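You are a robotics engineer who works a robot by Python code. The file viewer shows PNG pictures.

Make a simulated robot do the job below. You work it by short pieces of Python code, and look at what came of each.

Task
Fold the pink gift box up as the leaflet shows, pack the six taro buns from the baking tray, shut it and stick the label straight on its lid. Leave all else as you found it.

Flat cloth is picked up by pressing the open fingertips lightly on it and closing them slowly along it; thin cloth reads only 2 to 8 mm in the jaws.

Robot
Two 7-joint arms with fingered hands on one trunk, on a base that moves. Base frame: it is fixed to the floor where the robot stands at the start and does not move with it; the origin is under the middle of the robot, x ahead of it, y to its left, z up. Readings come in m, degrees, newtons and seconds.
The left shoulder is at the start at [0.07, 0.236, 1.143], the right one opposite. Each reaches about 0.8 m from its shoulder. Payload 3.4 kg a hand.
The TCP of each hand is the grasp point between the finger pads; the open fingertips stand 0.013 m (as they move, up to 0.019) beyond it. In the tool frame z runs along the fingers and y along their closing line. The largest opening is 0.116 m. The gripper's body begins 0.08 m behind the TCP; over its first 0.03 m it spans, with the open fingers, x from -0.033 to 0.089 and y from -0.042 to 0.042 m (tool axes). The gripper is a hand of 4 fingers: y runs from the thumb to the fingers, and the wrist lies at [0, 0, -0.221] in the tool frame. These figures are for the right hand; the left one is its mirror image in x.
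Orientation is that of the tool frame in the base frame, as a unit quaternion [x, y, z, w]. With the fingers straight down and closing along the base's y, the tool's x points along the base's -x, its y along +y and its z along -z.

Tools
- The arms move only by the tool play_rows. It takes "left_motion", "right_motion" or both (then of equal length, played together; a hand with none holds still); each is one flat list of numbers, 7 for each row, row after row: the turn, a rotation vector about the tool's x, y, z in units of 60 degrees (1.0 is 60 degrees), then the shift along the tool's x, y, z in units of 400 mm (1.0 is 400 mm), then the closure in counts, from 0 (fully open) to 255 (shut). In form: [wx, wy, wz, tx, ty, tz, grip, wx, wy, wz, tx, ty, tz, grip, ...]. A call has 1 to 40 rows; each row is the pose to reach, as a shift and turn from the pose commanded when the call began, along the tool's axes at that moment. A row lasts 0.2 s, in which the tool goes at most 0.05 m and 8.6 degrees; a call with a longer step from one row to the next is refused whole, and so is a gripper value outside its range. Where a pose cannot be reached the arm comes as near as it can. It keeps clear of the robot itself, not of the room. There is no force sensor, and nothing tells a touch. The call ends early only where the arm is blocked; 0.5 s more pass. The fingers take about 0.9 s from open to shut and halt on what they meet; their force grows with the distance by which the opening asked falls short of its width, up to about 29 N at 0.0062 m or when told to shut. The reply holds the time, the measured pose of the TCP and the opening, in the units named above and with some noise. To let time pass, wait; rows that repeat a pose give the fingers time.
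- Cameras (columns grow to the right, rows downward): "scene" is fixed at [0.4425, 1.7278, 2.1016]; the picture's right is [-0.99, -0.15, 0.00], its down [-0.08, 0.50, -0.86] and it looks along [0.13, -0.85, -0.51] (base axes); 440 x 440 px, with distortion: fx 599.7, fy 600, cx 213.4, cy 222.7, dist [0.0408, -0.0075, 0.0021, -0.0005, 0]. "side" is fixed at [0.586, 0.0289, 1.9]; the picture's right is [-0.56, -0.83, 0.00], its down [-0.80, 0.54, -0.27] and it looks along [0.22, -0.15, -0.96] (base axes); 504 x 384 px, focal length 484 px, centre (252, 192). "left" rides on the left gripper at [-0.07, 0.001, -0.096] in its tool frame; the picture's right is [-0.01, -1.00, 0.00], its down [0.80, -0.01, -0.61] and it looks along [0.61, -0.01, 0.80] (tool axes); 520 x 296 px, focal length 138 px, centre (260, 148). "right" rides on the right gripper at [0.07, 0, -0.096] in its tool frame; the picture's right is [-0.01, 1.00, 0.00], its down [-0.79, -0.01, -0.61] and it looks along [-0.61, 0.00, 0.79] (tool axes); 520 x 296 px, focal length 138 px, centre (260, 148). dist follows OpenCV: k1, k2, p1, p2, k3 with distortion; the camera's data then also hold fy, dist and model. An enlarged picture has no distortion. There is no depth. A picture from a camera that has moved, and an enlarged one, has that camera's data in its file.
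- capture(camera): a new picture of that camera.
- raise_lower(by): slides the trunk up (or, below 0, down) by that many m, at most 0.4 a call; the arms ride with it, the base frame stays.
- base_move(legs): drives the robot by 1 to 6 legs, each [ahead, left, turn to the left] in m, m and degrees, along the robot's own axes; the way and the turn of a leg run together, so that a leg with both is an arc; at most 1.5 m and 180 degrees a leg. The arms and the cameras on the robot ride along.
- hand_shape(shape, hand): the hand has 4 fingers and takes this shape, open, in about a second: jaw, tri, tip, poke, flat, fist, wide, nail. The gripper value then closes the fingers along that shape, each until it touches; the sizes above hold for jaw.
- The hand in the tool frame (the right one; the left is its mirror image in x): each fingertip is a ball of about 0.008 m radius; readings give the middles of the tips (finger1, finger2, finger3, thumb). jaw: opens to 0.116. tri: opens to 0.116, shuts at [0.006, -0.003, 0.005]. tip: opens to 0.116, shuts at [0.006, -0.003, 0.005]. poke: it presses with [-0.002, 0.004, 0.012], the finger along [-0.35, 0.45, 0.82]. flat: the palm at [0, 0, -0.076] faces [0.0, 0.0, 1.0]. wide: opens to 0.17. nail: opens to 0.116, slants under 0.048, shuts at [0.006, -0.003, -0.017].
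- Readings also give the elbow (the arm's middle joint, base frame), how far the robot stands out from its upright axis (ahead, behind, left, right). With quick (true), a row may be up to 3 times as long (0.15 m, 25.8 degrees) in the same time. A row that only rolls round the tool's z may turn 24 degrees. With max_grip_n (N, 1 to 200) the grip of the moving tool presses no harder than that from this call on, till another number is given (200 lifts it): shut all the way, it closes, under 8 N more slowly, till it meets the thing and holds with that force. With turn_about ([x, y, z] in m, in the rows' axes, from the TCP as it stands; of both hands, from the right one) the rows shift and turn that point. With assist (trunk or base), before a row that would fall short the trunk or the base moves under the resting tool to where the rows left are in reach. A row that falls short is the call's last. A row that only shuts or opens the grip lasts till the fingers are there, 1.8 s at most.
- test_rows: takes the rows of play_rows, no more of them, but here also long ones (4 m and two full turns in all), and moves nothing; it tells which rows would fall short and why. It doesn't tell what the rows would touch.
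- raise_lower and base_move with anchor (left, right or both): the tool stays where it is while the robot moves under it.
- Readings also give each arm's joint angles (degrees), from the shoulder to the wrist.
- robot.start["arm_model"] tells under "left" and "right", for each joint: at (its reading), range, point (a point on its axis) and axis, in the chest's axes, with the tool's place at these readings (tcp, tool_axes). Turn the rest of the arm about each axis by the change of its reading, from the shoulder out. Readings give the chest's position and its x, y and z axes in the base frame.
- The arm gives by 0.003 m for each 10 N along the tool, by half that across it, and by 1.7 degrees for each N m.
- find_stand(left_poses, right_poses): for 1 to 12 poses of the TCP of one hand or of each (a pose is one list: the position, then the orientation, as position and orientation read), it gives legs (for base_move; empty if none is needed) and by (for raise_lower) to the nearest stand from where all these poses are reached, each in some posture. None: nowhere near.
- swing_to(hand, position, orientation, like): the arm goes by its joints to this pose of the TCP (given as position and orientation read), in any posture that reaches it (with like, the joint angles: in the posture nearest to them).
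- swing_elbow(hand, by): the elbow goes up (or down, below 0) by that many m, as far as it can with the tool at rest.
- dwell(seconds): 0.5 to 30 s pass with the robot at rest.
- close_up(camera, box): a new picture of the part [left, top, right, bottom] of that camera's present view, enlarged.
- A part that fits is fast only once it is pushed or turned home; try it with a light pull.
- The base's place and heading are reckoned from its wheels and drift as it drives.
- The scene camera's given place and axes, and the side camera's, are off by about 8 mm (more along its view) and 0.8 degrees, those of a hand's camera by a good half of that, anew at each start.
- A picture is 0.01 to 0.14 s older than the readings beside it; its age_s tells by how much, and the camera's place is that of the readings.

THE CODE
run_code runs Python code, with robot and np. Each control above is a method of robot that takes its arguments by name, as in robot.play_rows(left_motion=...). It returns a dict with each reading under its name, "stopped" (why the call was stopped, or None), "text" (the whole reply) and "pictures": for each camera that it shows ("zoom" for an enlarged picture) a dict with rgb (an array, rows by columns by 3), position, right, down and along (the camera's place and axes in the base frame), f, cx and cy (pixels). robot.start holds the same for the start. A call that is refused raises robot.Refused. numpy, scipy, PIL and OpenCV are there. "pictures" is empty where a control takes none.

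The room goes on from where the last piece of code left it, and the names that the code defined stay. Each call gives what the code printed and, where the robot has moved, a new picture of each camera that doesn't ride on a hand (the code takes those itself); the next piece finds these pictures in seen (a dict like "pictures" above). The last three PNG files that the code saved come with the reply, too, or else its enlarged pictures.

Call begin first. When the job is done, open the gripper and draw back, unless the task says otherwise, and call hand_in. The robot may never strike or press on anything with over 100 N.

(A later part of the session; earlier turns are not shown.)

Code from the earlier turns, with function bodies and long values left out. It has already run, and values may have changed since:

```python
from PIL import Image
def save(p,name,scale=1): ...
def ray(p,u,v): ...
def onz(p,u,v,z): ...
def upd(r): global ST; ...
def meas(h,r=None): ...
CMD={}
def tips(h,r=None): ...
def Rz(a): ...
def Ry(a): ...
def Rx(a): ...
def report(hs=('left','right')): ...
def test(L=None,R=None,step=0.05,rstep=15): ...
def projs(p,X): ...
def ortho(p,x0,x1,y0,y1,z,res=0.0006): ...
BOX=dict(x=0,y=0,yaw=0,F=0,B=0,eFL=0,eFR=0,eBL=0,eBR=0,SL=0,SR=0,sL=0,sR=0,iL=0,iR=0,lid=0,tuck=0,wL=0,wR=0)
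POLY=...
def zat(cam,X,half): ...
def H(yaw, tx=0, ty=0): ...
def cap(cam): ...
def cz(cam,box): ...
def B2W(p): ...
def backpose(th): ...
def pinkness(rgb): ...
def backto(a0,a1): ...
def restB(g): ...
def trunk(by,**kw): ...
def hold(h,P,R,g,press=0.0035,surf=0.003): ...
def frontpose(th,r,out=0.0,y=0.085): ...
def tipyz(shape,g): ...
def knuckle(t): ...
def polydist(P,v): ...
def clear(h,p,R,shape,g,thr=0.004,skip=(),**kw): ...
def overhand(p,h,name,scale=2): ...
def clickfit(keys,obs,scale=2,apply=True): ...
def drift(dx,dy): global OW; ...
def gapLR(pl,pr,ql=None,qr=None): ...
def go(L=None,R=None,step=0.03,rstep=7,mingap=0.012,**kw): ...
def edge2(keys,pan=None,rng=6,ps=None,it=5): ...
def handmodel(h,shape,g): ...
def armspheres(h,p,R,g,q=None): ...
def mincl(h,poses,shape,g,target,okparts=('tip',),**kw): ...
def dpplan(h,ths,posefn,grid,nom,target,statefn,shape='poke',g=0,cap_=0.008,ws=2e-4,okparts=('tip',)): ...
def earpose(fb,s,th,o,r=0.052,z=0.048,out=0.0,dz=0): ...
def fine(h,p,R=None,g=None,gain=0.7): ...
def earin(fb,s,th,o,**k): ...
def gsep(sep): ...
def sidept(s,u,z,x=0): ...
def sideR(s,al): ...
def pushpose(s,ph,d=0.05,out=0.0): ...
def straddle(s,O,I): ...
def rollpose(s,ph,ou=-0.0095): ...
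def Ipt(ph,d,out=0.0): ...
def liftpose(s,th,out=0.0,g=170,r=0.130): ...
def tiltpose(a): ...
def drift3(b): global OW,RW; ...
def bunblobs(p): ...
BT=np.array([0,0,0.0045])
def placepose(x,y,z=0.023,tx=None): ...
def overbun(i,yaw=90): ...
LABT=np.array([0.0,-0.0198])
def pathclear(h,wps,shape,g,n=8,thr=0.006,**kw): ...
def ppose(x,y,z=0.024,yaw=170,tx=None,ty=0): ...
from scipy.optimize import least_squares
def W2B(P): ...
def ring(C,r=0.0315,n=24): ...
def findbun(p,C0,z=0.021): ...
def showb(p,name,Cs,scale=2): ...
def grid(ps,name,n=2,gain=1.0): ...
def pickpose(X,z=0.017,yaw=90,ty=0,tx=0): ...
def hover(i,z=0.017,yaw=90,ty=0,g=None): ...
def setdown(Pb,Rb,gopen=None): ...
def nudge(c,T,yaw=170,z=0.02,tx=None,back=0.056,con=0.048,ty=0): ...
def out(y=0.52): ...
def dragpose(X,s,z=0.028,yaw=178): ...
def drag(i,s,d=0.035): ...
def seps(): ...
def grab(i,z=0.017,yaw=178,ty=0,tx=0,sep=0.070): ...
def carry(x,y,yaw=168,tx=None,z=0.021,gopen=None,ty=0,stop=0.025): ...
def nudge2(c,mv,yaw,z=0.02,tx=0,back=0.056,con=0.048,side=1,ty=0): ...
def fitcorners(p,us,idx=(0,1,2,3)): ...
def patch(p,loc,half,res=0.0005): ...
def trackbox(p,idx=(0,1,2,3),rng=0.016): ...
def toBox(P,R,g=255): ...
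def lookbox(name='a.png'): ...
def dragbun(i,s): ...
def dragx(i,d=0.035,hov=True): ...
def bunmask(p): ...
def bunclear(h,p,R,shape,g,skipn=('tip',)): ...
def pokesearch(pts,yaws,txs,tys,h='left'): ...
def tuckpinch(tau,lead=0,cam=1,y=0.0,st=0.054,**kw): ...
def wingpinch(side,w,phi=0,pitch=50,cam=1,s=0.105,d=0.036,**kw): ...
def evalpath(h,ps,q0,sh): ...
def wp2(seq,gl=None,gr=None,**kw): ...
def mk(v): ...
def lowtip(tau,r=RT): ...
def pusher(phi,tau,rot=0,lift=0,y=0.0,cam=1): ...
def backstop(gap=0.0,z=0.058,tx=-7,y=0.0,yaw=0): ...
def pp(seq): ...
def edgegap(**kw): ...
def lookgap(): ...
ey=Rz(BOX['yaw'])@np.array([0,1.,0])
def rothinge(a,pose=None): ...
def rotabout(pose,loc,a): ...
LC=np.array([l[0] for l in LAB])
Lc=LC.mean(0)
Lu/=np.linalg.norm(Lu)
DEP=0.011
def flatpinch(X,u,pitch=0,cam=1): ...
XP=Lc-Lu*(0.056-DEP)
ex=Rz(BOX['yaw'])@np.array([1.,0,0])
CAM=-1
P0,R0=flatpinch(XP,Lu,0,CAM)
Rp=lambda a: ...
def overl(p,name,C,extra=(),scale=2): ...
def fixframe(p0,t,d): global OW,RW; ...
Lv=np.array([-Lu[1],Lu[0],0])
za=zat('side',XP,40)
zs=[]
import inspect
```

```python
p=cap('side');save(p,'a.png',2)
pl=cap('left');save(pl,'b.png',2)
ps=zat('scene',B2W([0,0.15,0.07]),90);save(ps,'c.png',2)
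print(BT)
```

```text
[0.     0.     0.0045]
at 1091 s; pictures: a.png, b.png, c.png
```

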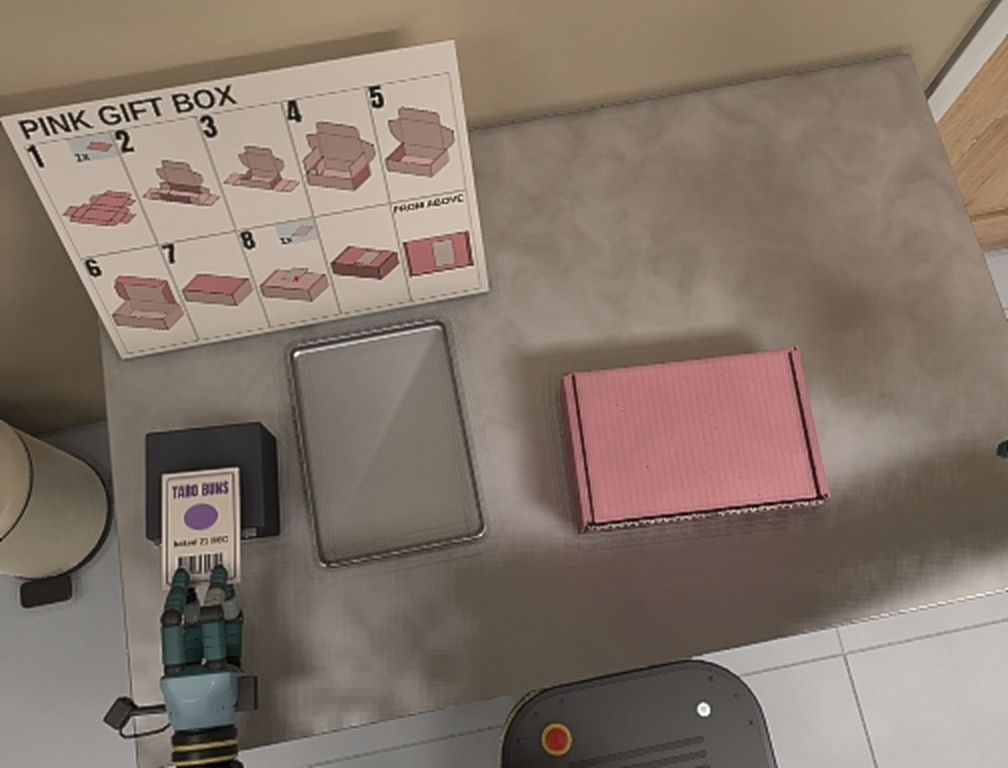

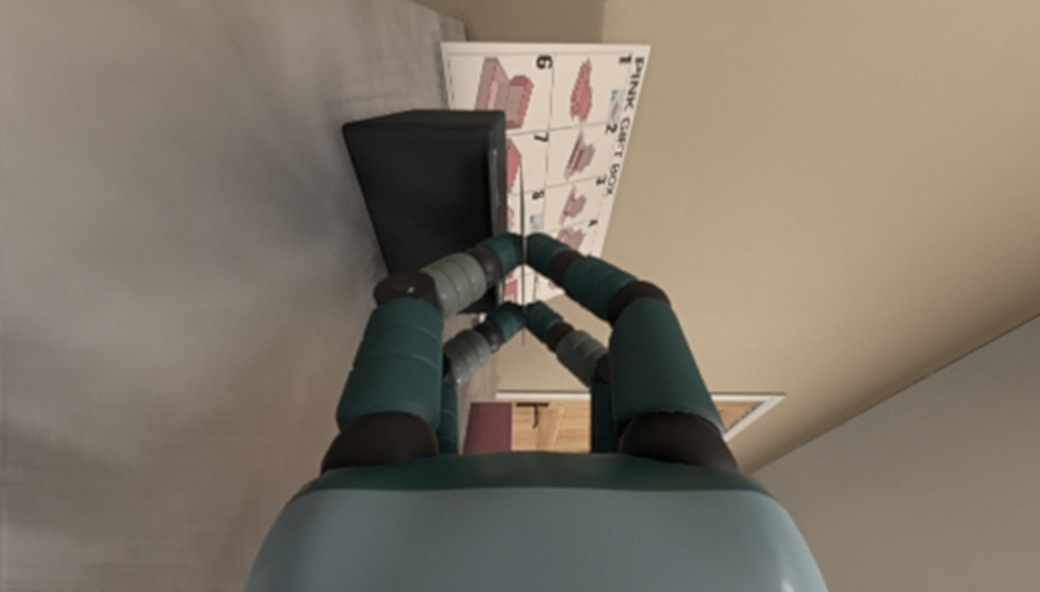

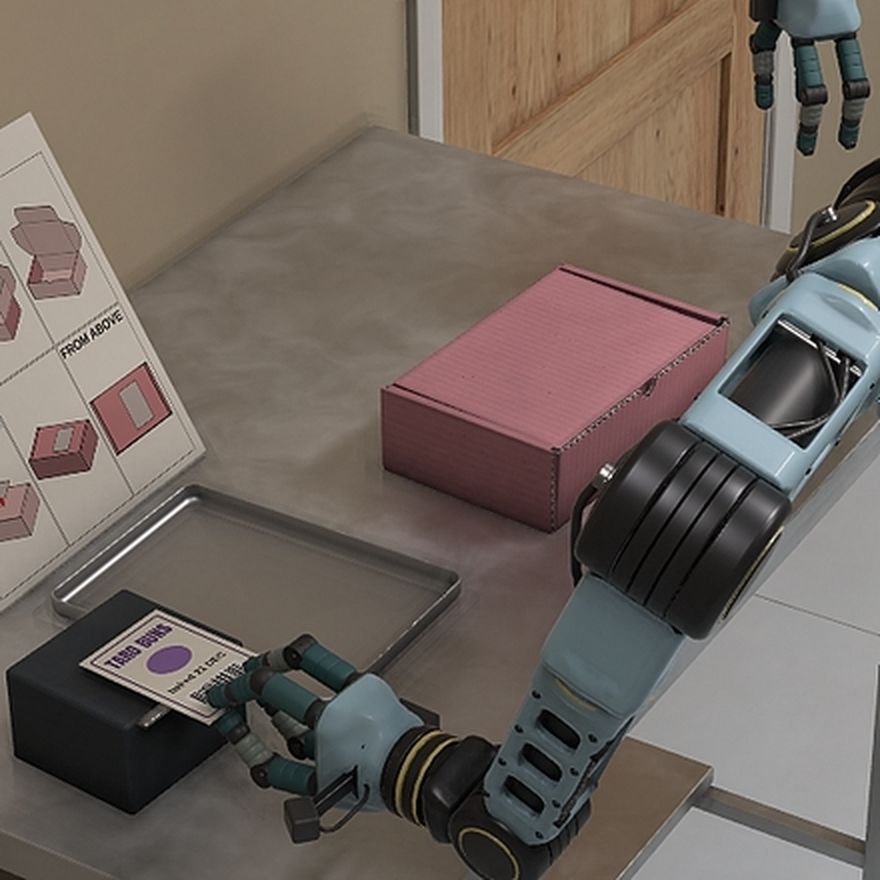

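```python
pz=cz('side',[120,90,255,170]);save(pz,'a.png',2)
pb=zat('side',B2W([0,0,0.0745]),52);save(pb,'b.png',2)
print(pz['rgb'].shape,pb['rgb'].shape)
im=ortho(pb,-0.095,0.115,-0.05,0.24,0.0745,0.0003);Image.fromarray(im).save('c.png');print(im.shape)
print(POLY['lid'] if 'lid' in POLY else POLY.keys())
```

```text
(384, 504, 3) (384, 504, 3)
(701, 967, 3)
[(0.1494, -0.109), (0.3006, -0.109), (0.3006, 0.109), (0.1494, 0.109)]
at 1091 s; pictures: a.png, b.png, c.png
```

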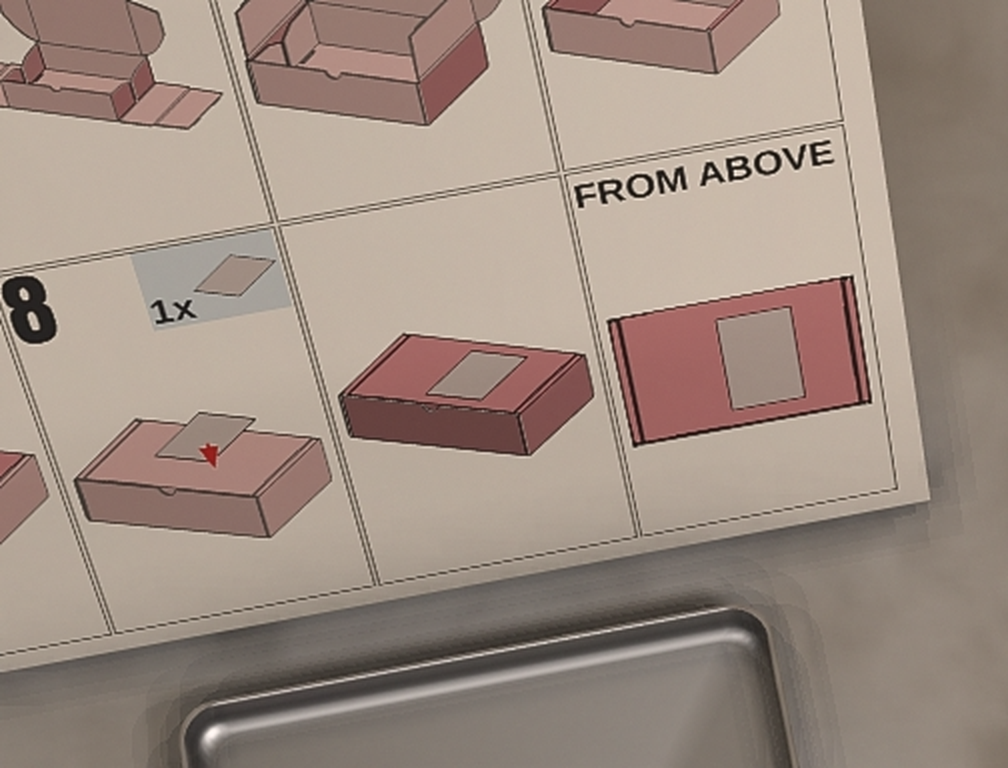

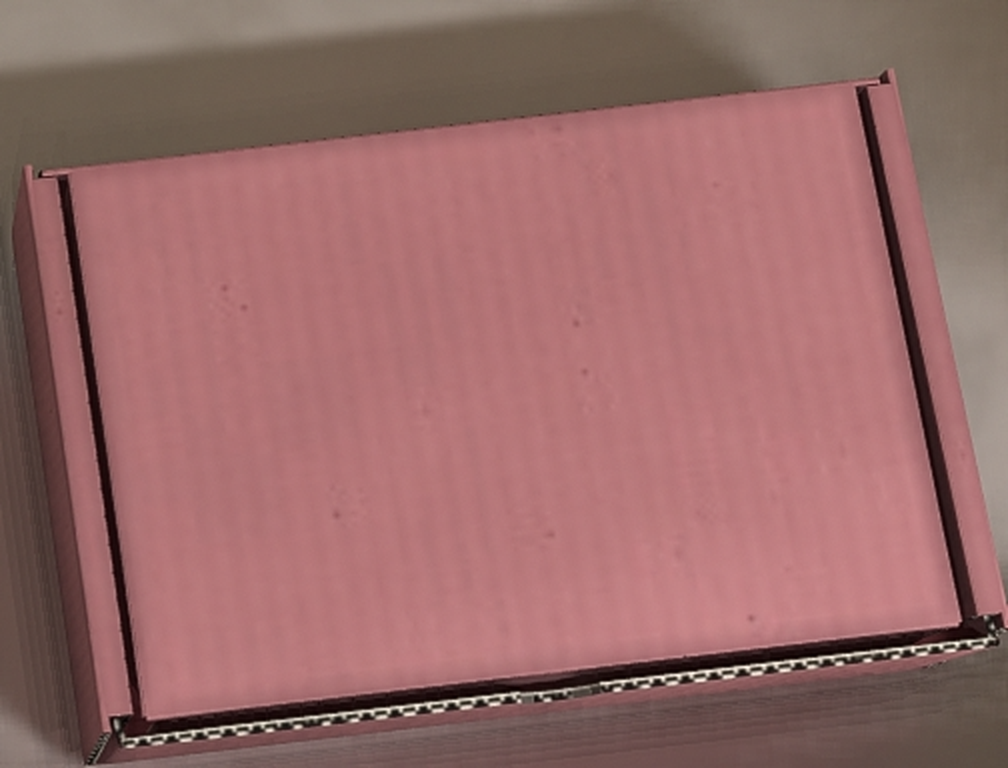

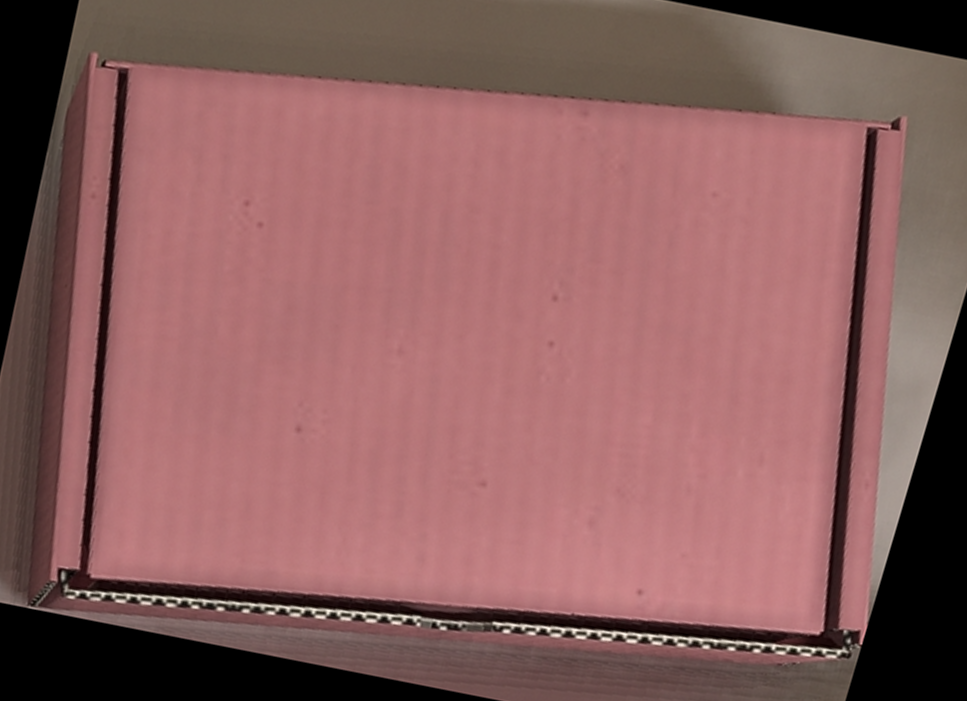

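```python
BOX.update(x=0.0102,y=0.0965,yaw=-4.5)
ex=Rz(-4.5)@np.array([1.,0,0]);ey=Rz(-4.5)@np.array([0,1.,0])
print(B2W([0,0,0]),B2W([0.1,0,0]))
p0,R0c=CMD['left']
wps=[flatpinch([-0.045,0.597,0.12],Lu,0,-1),flatpinch([-0.06,0.59,0.145],Lu,0,-1),flatpinch([-0.035,0.45,0.145],ex,0,-1),flatpinch([-0.03,0.3,0.145],ex,0,-1)]
go(L=[(p,R,255) for p,R in wps],step=0.018,rstep=4)
p=cap('side');save(p,'a.png',2);pl=cap('left');save(pl,'b.png',2)
```

```text
[0.0102 0.0965 0.    ] [0.1099 0.0887 0.    ]
left p [-0.0356  0.2994  0.1407] err mm [-1.2 -0.9 -4.3] rot 0.5 gap 0.0 q [52.0, 58.2, -117.0, 137.9, -60.1, -91.2, -72.2] elb [-0.24  0.6   0.26]
at 1095 s; pictures: scene, side, a.png, b.png
```

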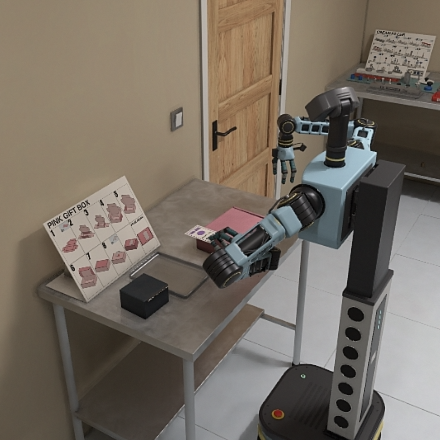

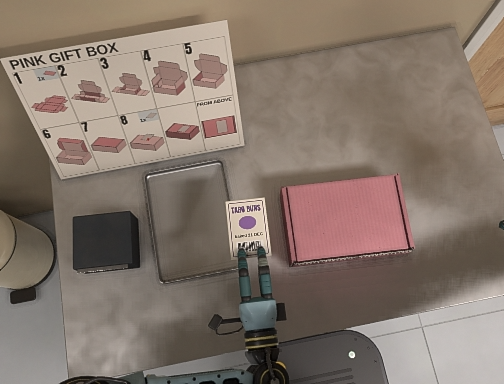

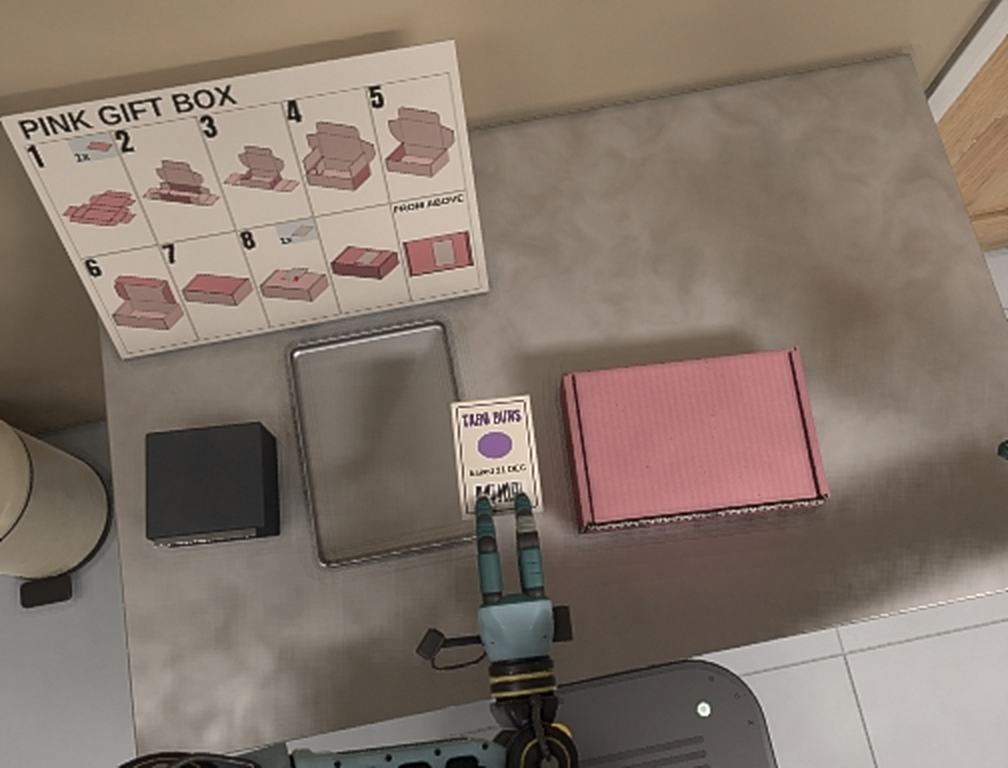

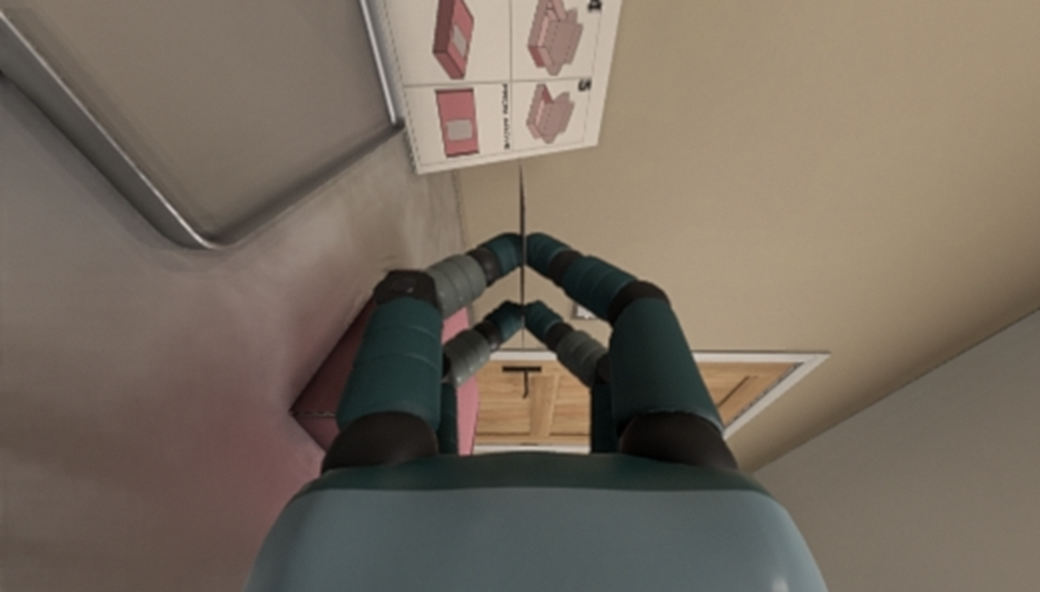

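```python
wps=[flatpinch([-0.038,0.2,0.155],ex,5,-1),flatpinch([-0.04,0.13,0.16],ex,10,-1),flatpinch(B2W([-0.042,-0.02,0.145]),ex,15,-1)]
go(L=[(p,R,255) for p,R in wps],step=0.015,rstep=4)
robot.dwell(seconds=0.5)
p=zat('side',B2W([0,0,0.09]),60)
T=tips('left');print(T)
overl(p,'a.png',[B2W([sx*0.056,-0.0198+sy*0.0378,0.0745]) for sx,sy in((1,1),(1,-1),(-1,-1),(-1,1))],T)
pl=cap('left');save(pl,'b.png',2)
ps=zat('scene',B2W([0,0,0.1]),45);overl(ps,'c.png',None,T)
```

```text
left p [-0.04    0.0771  0.1394] err mm [-2.5 -3.1 -6.8] rot 0.3 gap 0.0 q [38.2, 9.1, -93.8, 117.1, -38.4, -102.2, -99.5] elb [-0.2   0.39  0.15]
[[-0.0357  0.0956  0.1328]
 [-0.0393  0.0585  0.1329]
 [-0.0375  0.0578  0.1429]
 [-0.0321  0.095   0.1432]]
at 1100 s; pictures: scene, side, a.png, b.png, c.png
```

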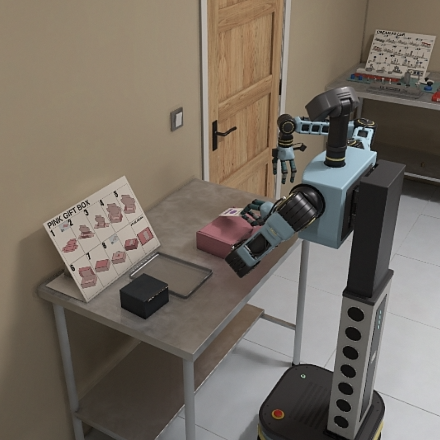

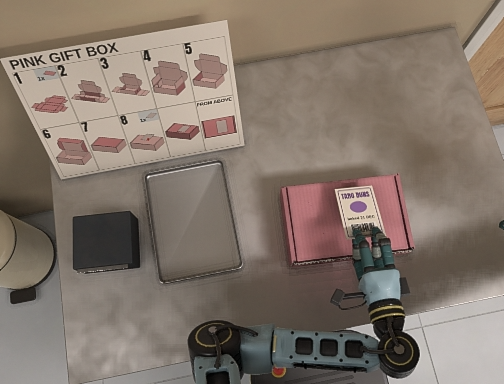

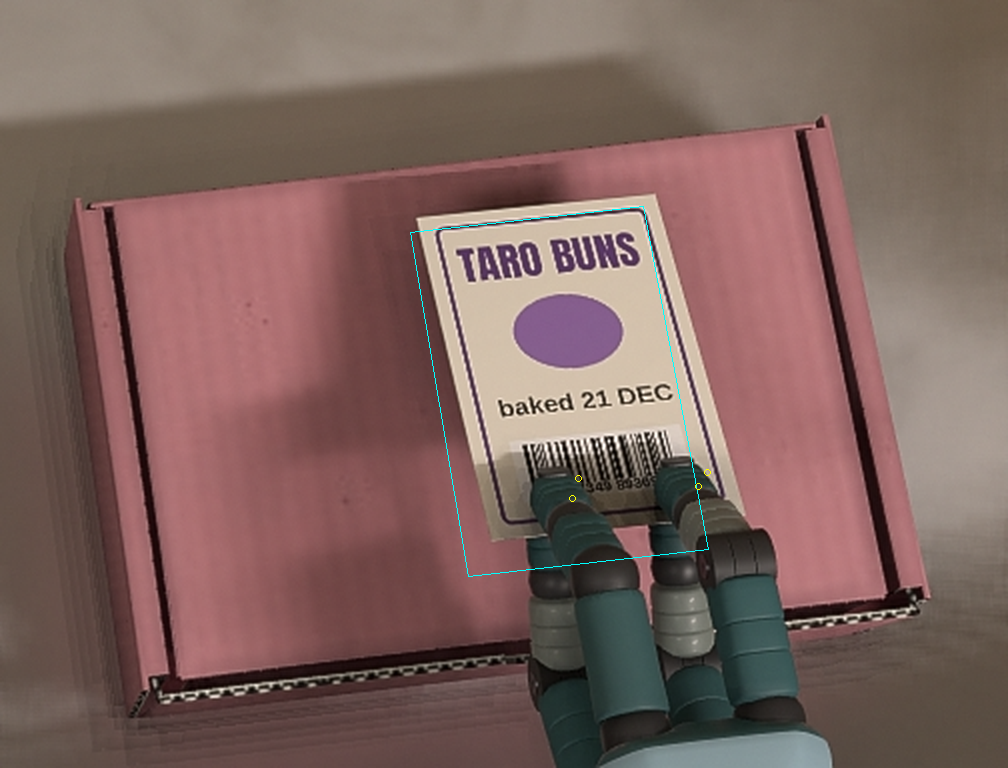

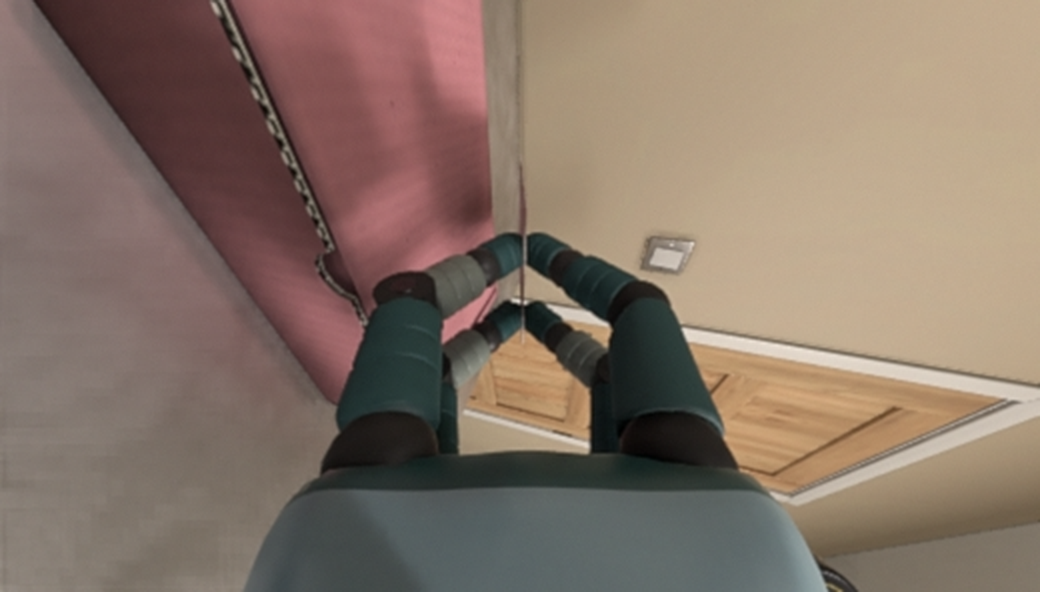

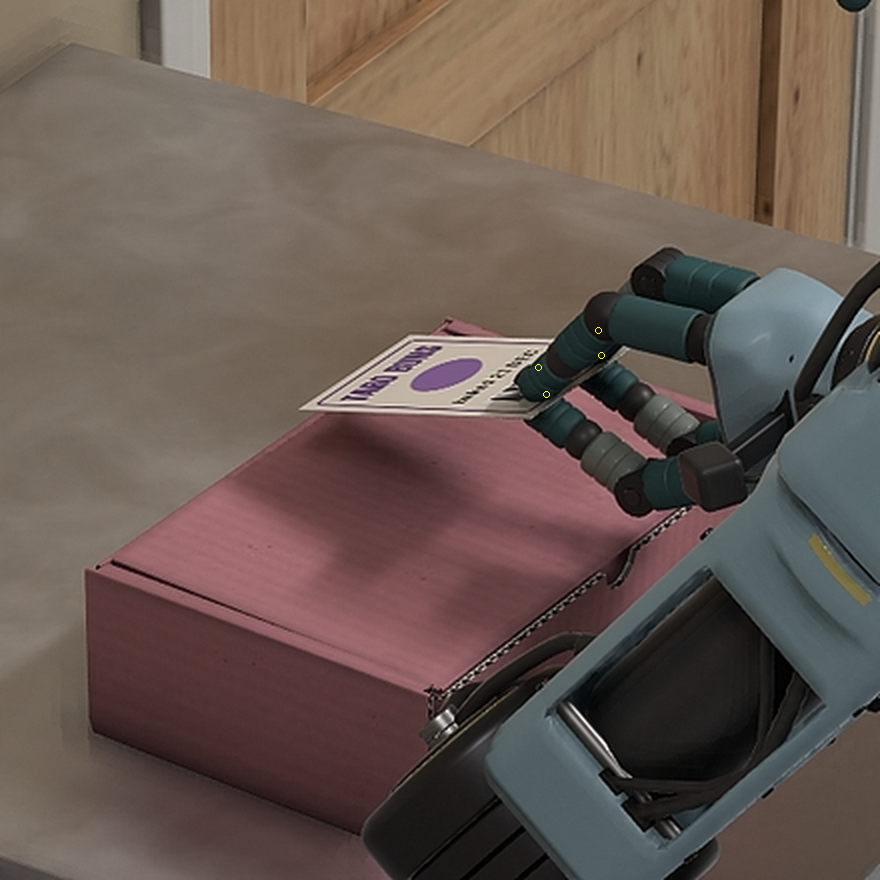

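```python
def tr2(a,b):
    o1,d1=ray(p,a[0]/2,a[1]/2);o2,d2=ray(ps,b[0]/2,b[1]/2)
    t=np.linalg.lstsq(np.c_[d1,-d2],o2-o1,rcond=None)[0];A=o1+d1*t[0];B=o2+d2*t[1];return A,np.linalg.norm(A-B)
for n,a,b in (('FL',(416.5,217.5),(299,410)),('FR',(655.5,194),(412,334)),('NL',(493,541.5),(527,419)),('lidBL',(114,207),(111,563)),('boxBLtop',(77,199),(85,570)),('boxBRtop',(825,116),(447,317)),('lidFL',(176,679),(447,679))):
    A,e=tr2(a,b);print(n,np.round(W2B(A),4),round(e,4))
print(W2B(meas('left')[0]), [W2B(t) for t in T])
```

```text
FL [0.0517 0.0217 0.1068] 0.0
FR [ 0.0506 -0.053   0.1071] 0.0005
NL [-0.0565  0.0218  0.1376] 0.0019
lidBL [0.0759 0.1107 0.073 ] 0.0009
boxBLtop [0.0796 0.1223 0.0743] 0.0009
boxBRtop [ 0.079  -0.1212  0.0752] 0.0004
lidFL [-0.0773  0.1126  0.0768] 0.0022
[-0.0486 -0.0233  0.1394] [array([-0.0457, -0.0045,  0.1328]), array([-0.0464, -0.0417,  0.1329]), array([-0.0445, -0.0423,  0.1429]), array([-0.042 , -0.0048,  0.1432])]
at 1100 s; pictures: none, as the robot has not moved
```

```python
pm,Rm=meas('left')
FE=B2W([0.0512,-0.0157,0.107]); FEl=Rm.T@(FE-pm); print('far edge in tool frame (incl. frame offset)',FEl)
off=FE-(pm+Rm@np.array([0,0,0.0045+0.101])); print('offset real - reading',off)
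def labpose(fe,pitch,dyaw=0):
    u=Rz(dyaw)@ex;_,R=flatpinch([0,0,0],u,pitch,-1);return B2W(fe)-off-R@np.array([0,0,0.1055]),R
pt,Rt=labpose([0.056,-0.0198,0.0745+0.012],21)
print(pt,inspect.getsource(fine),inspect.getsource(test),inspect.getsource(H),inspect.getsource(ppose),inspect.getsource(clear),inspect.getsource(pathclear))
print([j['range'] for j in robot.start['arm_model']['left']['joints']] if 'joints' in robot.start['arm_model']['left'] else robot.start['arm_model']['left'].keys())
```

```text
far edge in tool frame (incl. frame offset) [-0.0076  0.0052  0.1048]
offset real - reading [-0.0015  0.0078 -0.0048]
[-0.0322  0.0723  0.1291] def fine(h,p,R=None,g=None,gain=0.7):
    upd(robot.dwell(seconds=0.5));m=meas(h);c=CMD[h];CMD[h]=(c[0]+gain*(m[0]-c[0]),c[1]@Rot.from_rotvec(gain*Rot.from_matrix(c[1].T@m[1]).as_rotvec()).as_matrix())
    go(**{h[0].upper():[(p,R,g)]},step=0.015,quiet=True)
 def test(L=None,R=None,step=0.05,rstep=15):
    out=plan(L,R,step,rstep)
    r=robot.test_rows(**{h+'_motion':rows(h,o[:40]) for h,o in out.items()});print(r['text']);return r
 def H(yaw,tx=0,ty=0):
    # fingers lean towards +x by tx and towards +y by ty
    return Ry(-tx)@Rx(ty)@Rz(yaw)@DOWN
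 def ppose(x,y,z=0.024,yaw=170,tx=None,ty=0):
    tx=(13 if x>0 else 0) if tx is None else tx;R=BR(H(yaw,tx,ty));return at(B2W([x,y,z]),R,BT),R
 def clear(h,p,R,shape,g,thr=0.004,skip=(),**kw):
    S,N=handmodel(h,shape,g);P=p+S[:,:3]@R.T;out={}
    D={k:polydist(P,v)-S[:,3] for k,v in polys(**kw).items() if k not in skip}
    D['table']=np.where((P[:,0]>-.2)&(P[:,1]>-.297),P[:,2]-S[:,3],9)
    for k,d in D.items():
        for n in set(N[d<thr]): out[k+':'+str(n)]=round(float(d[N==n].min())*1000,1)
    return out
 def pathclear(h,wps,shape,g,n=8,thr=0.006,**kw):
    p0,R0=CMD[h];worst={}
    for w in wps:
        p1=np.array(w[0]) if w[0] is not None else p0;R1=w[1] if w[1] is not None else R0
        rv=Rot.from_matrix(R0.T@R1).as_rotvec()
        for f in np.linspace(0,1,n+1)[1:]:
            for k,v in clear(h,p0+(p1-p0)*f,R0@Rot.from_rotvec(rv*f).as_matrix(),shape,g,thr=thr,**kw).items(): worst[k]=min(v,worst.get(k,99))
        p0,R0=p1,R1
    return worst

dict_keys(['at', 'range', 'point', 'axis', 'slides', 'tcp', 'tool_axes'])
at 1100 s; pictures: none, as the robot has not moved
```

```python
print(robot.start['arm_model']['left']['range'])
for pitch in (19,21,23):
    pt,Rt=labpose([0.056,-0.0198,0.0745],pitch)
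    real=pt+np.array([-0.0015,0.0078,0])
    print(pitch,np.round(W2B(real),4),clear('left',real,Rt,'jaw',255,thr=0.015),clear('left',real,Rt,'jaw',235,thr=0.015))
pt,Rt=labpose([0.056,-0.0198,0.0745+0.012],21);pt2,_=labpose([0.056,-0.0198,0.0745],21)
test(L=[(pt,Rt,255),(pt2,Rt,255),(pt2-Rt[:,2]*0.04,Rt,255)])
print(np.round(CMD['right'][1],2))
for yaw,tx in ((90,0),(90,-10),(90,10),(0,0),(0,10)):
    a,Ra=ppose(0.056,-0.02,0.14,yaw,tx);b,_=ppose(0.056,-0.02,0.08,yaw,tx)
    print(yaw,tx,np.round(Ra[:,0],2));test(R=[(np.array([0.05,-0.1,0.17]),Ra,255),(a,Ra,255),(b,Ra,255)])
```

```text
[[-66.0, 170.0], [-23.0, 147.0], [-147.0, 147.0], [2.0, 144.0], [-164.0, 164.0], [-115.0, 115.0], [-172.0, 172.0]]
19 [-0.0438 -0.0198  0.1137] {'F:mid+': 8.4, 'lid:mid+': 11.9, 'tuck:mid+': 11.9} {'F:mid+': 6.3, 'F:prox+': 14.9, 'lid:mid+': 9.4, 'tuck:mid+': 9.4}
21 [-0.0425 -0.0198  0.1171] {'F:mid+': 12.9} {'F:mid+': 10.7, 'lid:mid+': 13.7, 'tuck:mid+': 13.7}
23 [-0.0411 -0.0198  0.1205] {} {}
left hand would fall short: row 3 (row 3: the arm would meet the robot's body; short by 0.005 m and 0.0 degrees; the last pose is in reach with the trunk moved by 0.05 m; with assist the robot looks for a place from which the rows are in reach)
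left fingertips at the last pose, as now bent (base frame): [[0.6, -0.219, 0.978], [0.582, -0.253, 0.978], [0.585, -0.254, 0.989], [0.604, -0.222, 0.988]]
[[-0.66 -0.75 -0.  ]
 [-0.75  0.66  0.  ]
 [-0.    0.   -1.  ]]
90 0 [-0.08 -1.    0.  ]
every row is in reach
right fingertips at the last pose, as now bent (base frame): [[0.665, -0.287, 0.943], [0.682, -0.253, 0.942], [0.761, -0.293, 0.942], [0.745, -0.328, 0.942]]
90 -10 [-0.08 -1.    0.  ]
every row is in reach
right fingertips at the last pose, as now bent (base frame): [[0.665, -0.287, 0.95], [0.683, -0.253, 0.95], [0.761, -0.293, 0.934], [0.744, -0.327, 0.934]]
90 10 [-0.08 -1.   -0.  ]
every row is in reach
right fingertips at the last pose, as now bent (base frame): [[0.665, -0.287, 0.935], [0.683, -0.253, 0.934], [0.761, -0.293, 0.95], [0.744, -0.327, 0.95]]
0 0 [-1.    0.08  0.  ]
every row is in reach
right fingertips at the last pose, as now bent (base frame): [[0.717, -0.241, 0.943], [0.751, -0.259, 0.942], [0.71, -0.338, 0.942], [0.676, -0.322, 0.942]]
0 10 [-0.98  0.08 -0.17]
every row is in reach
right fingertips at the last pose, as now bent (base frame): [[0.717, -0.242, 0.94], [0.751, -0.259, 0.945], [0.71, -0.338, 0.945], [0.676, -0.322, 0.938]]
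at 1100 s; pictures: scene, side
```

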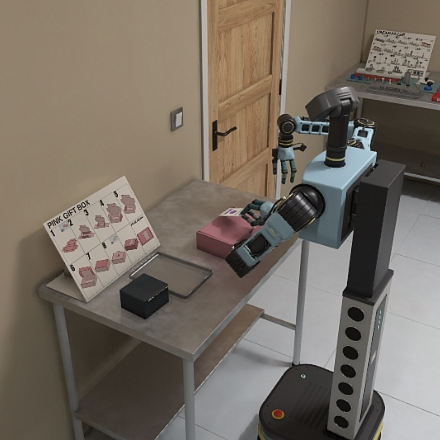

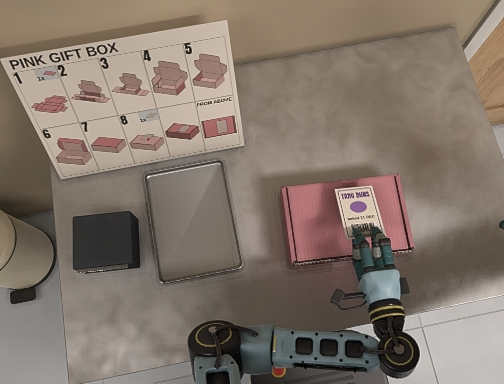

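```python
PIT=20.5
pt,Rt=labpose([0.056,-0.0198,0.0745+0.012],PIT);pt2,_=labpose([0.056,-0.0198,0.0745],PIT)
test(L=[(pt,Rt,255),(pt2,Rt,255),(pt2-Rt[:,2]*0.015,Rt,255),(pt2-Rt[:,2]*0.025,Rt,255),(pt2-Rt[:,2]*0.03,Rt,255),(pt2-Rt[:,2]*0.035,Rt,255)])
go(L=[(pt+[0,0,0.004],Rt,255)],step=0.006,rstep=2)
fine('left',pt,Rt,255);upd(robot.dwell(seconds=0.5));report(['left']);print('vs target mm',(meas('left')[0]-pt)*1000)
TG=[B2W([sx*0.056,-0.0198+sy*0.0375,0.0745]) for sx,sy in((1,1),(1,-1),(-1,-1),(-1,1))]
p=zat('side',B2W([0,-0.02,0.09]),36);overl(p,'a.png',TG,[])
ps=zat('scene',B2W([0,-0.02,0.09]),37);overl(ps,'c.png',TG,[])
pl=cap('left');save(pl,'b.png',2)
```

```text
every row is in reach
left fingertips at the last pose, as now bent (base frame): [[0.604, -0.221, 0.975], [0.586, -0.255, 0.975], [0.589, -0.256, 0.986], [0.607, -0.224, 0.985]]
left p [-0.0352  0.0706  0.1254] err mm [-2.6 -1.7 -6.9] rot 0.5 gap 0.0 q [37.3, 7.6, -90.6, 115.5, -32.8, -101.3, -101.0] elb [-0.2   0.39  0.15]
left p [-0.0332  0.0735  0.1274] err mm [-0.6  1.2 -0.9] rot 0.1 gap 0.0 q [37.4, 8.1, -90.4, 115.8, -32.9, -100.9, -100.7] elb [-0.2   0.39  0.16]
vs target mm [-0.6192  1.1688 -0.894 ]
at 1103 s; pictures: scene, side, a.png, c.png, b.png
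```

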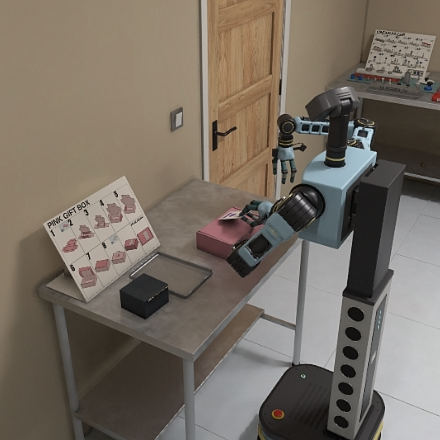

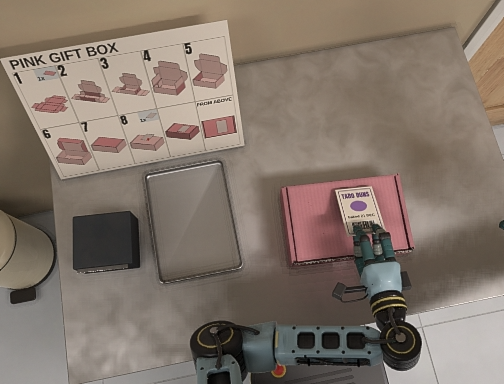

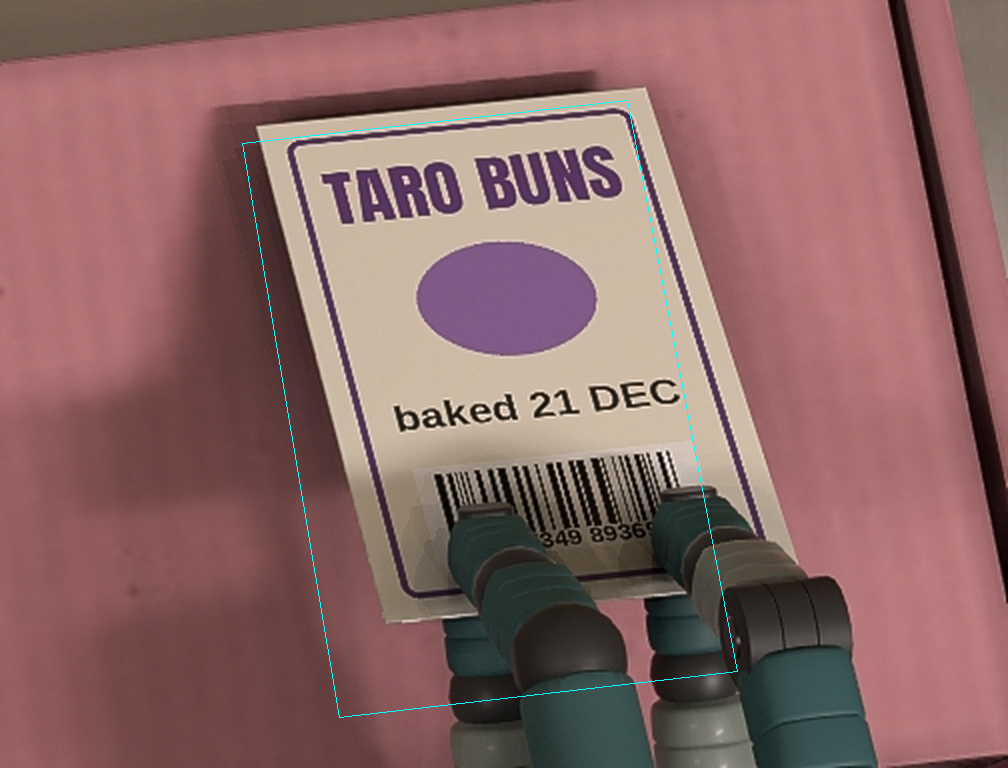

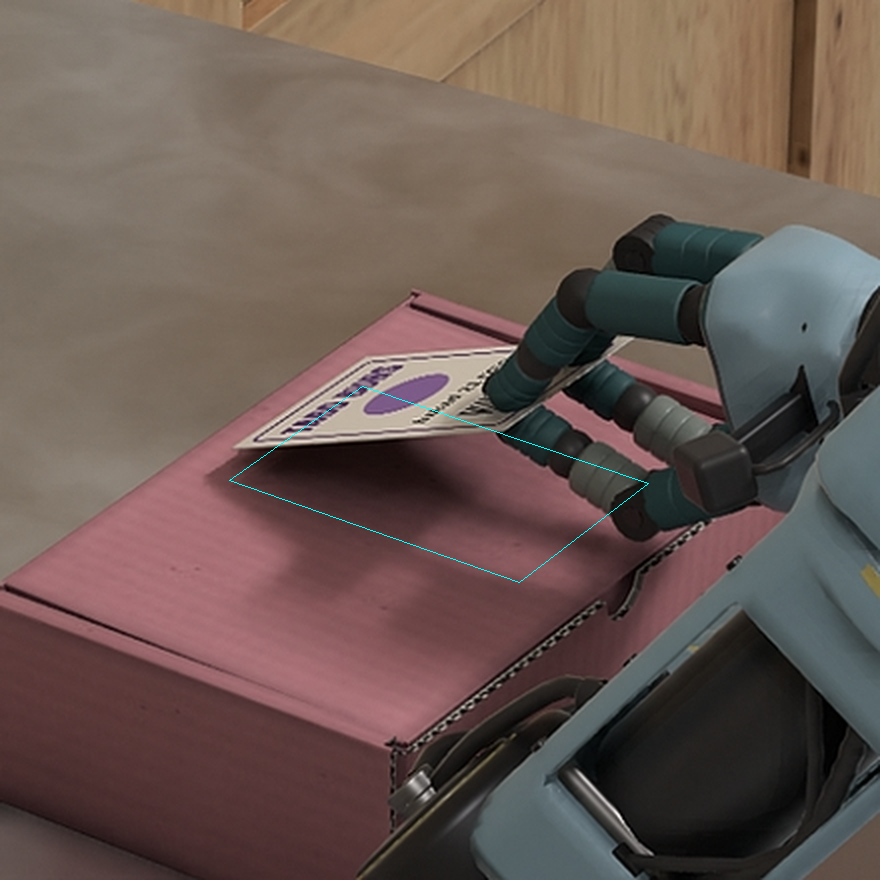

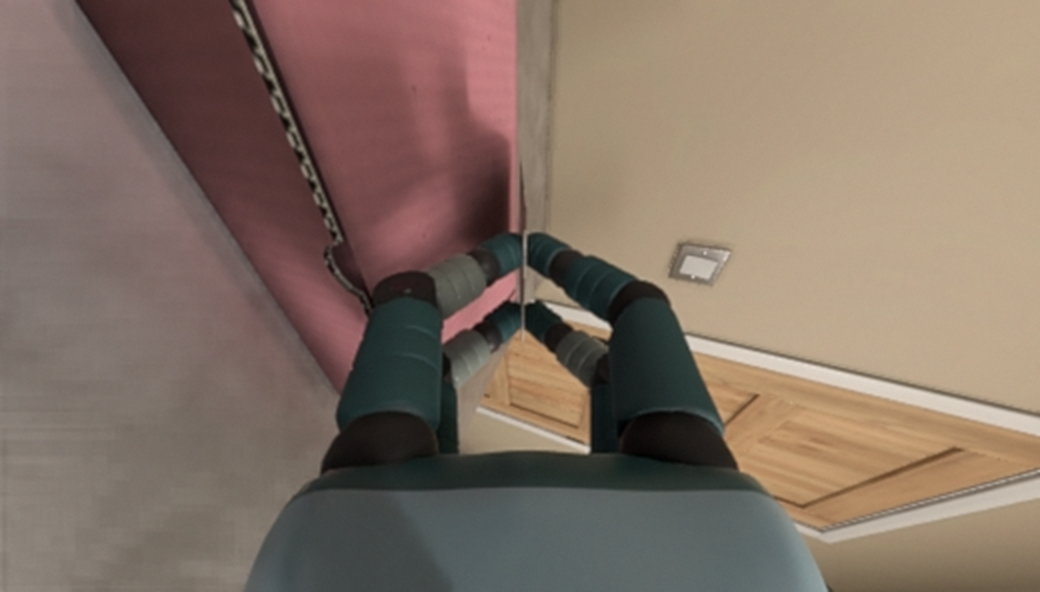

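```python
def labC(x):
    R=Rz(x[3])@Ry(x[4])@Rx(x[5]);fe=np.array(x[:3])*1e-3
    return np.array([B2W(fe+R@np.array(c)) for c in ((0,.0375,0),(0,-.0375,0),(-.112,-.0375,0),(-.112,.0375,0))])
def labfit(obs,x0=(56,-20,86,0,21,0)):
    f=lambda x:np.concatenate([projs(pp,labC(x)[[i]])[0]*2-np.array(u) for pp,i,u in obs])
    s=least_squares(f,x0);print(np.round(s.x,2),np.round(s.fun,1));return s.x
xl=labfit([(p,0,(256.5,126.5)),(p,1,(646.5,87.5)),(p,3,(386,623)),(ps,0,(233.5,448)),(ps,1,(370,356))])
for n,a,b in (('FL',(256.5,126.5),(233.5,448)),('FR',(646.5,87.5),(370,356))):
    A,e=tr2(a,b);print(n,np.round(W2B(A),4),round(e,4))
# lid rear edge in the same picture
for u in ((0,63),(590,3)): print(np.round(W2B(onz(p,u[0]/2,u[1]/2,0.0735)),4))
for u in ((889,0),(1003,597)): print(np.round(W2B(onz(p,u[0]/2,u[1]/2,0.0745)),4))
```

```text
[ 55.06 -20.69  86.41  -0.39  21.58   0.53] [ 0.8  1.   0.9  0.9 -0.2 -0.1 -1.  -0.6 -3.   0.2]
FL [0.0557 0.0168 0.0864] 0.0004
FR [ 0.0548 -0.058   0.0862] 0.001
[0.0777 0.0613 0.0735]
[ 0.0764 -0.0539  0.0735]
[ 0.07   -0.1111  0.0745]
[-0.0479 -0.1092  0.0745]
at 1103 s; pictures: none, as the robot has not moved
```

```python
pc,Rc=CMD['left'];m0=meas('left')[0]
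go(L=[(pc+np.array([0.0005,0.0005,-0.0115]),Rc,255)],step=0.003)
upd(robot.dwell(seconds=0.7));report(['left']);print((meas('left')[0]-m0)*1000)
p=zat('side',B2W([0,-0.02,0.09]),36);overl(p,'a.png',TG,[])
ps=zat('scene',B2W([0,-0.02,0.09]),37);overl(ps,'c.png',TG,[])
pl=cap('left');save(pl,'b.png',2)
```

```text
left p [-0.0327  0.0737  0.1161] err mm [-0.7  0.9 -0.7] rot 0.1 gap 0.0 q [36.8, 8.7, -91.2, 114.5, -33.5, -99.7, -99.3] elb [-0.2   0.39  0.15]
left p [-0.0328  0.0735  0.1161] err mm [-0.7  0.7 -0.7] rot 0.1 gap 0.0 q [36.8, 8.7, -91.2, 114.5, -33.5, -99.7, -99.3] elb [-0.2   0.39  0.15]
[  0.4074   0.0634 -11.3   ]
at 1105 s; pictures: scene, side, a.png, c.png, b.png
```

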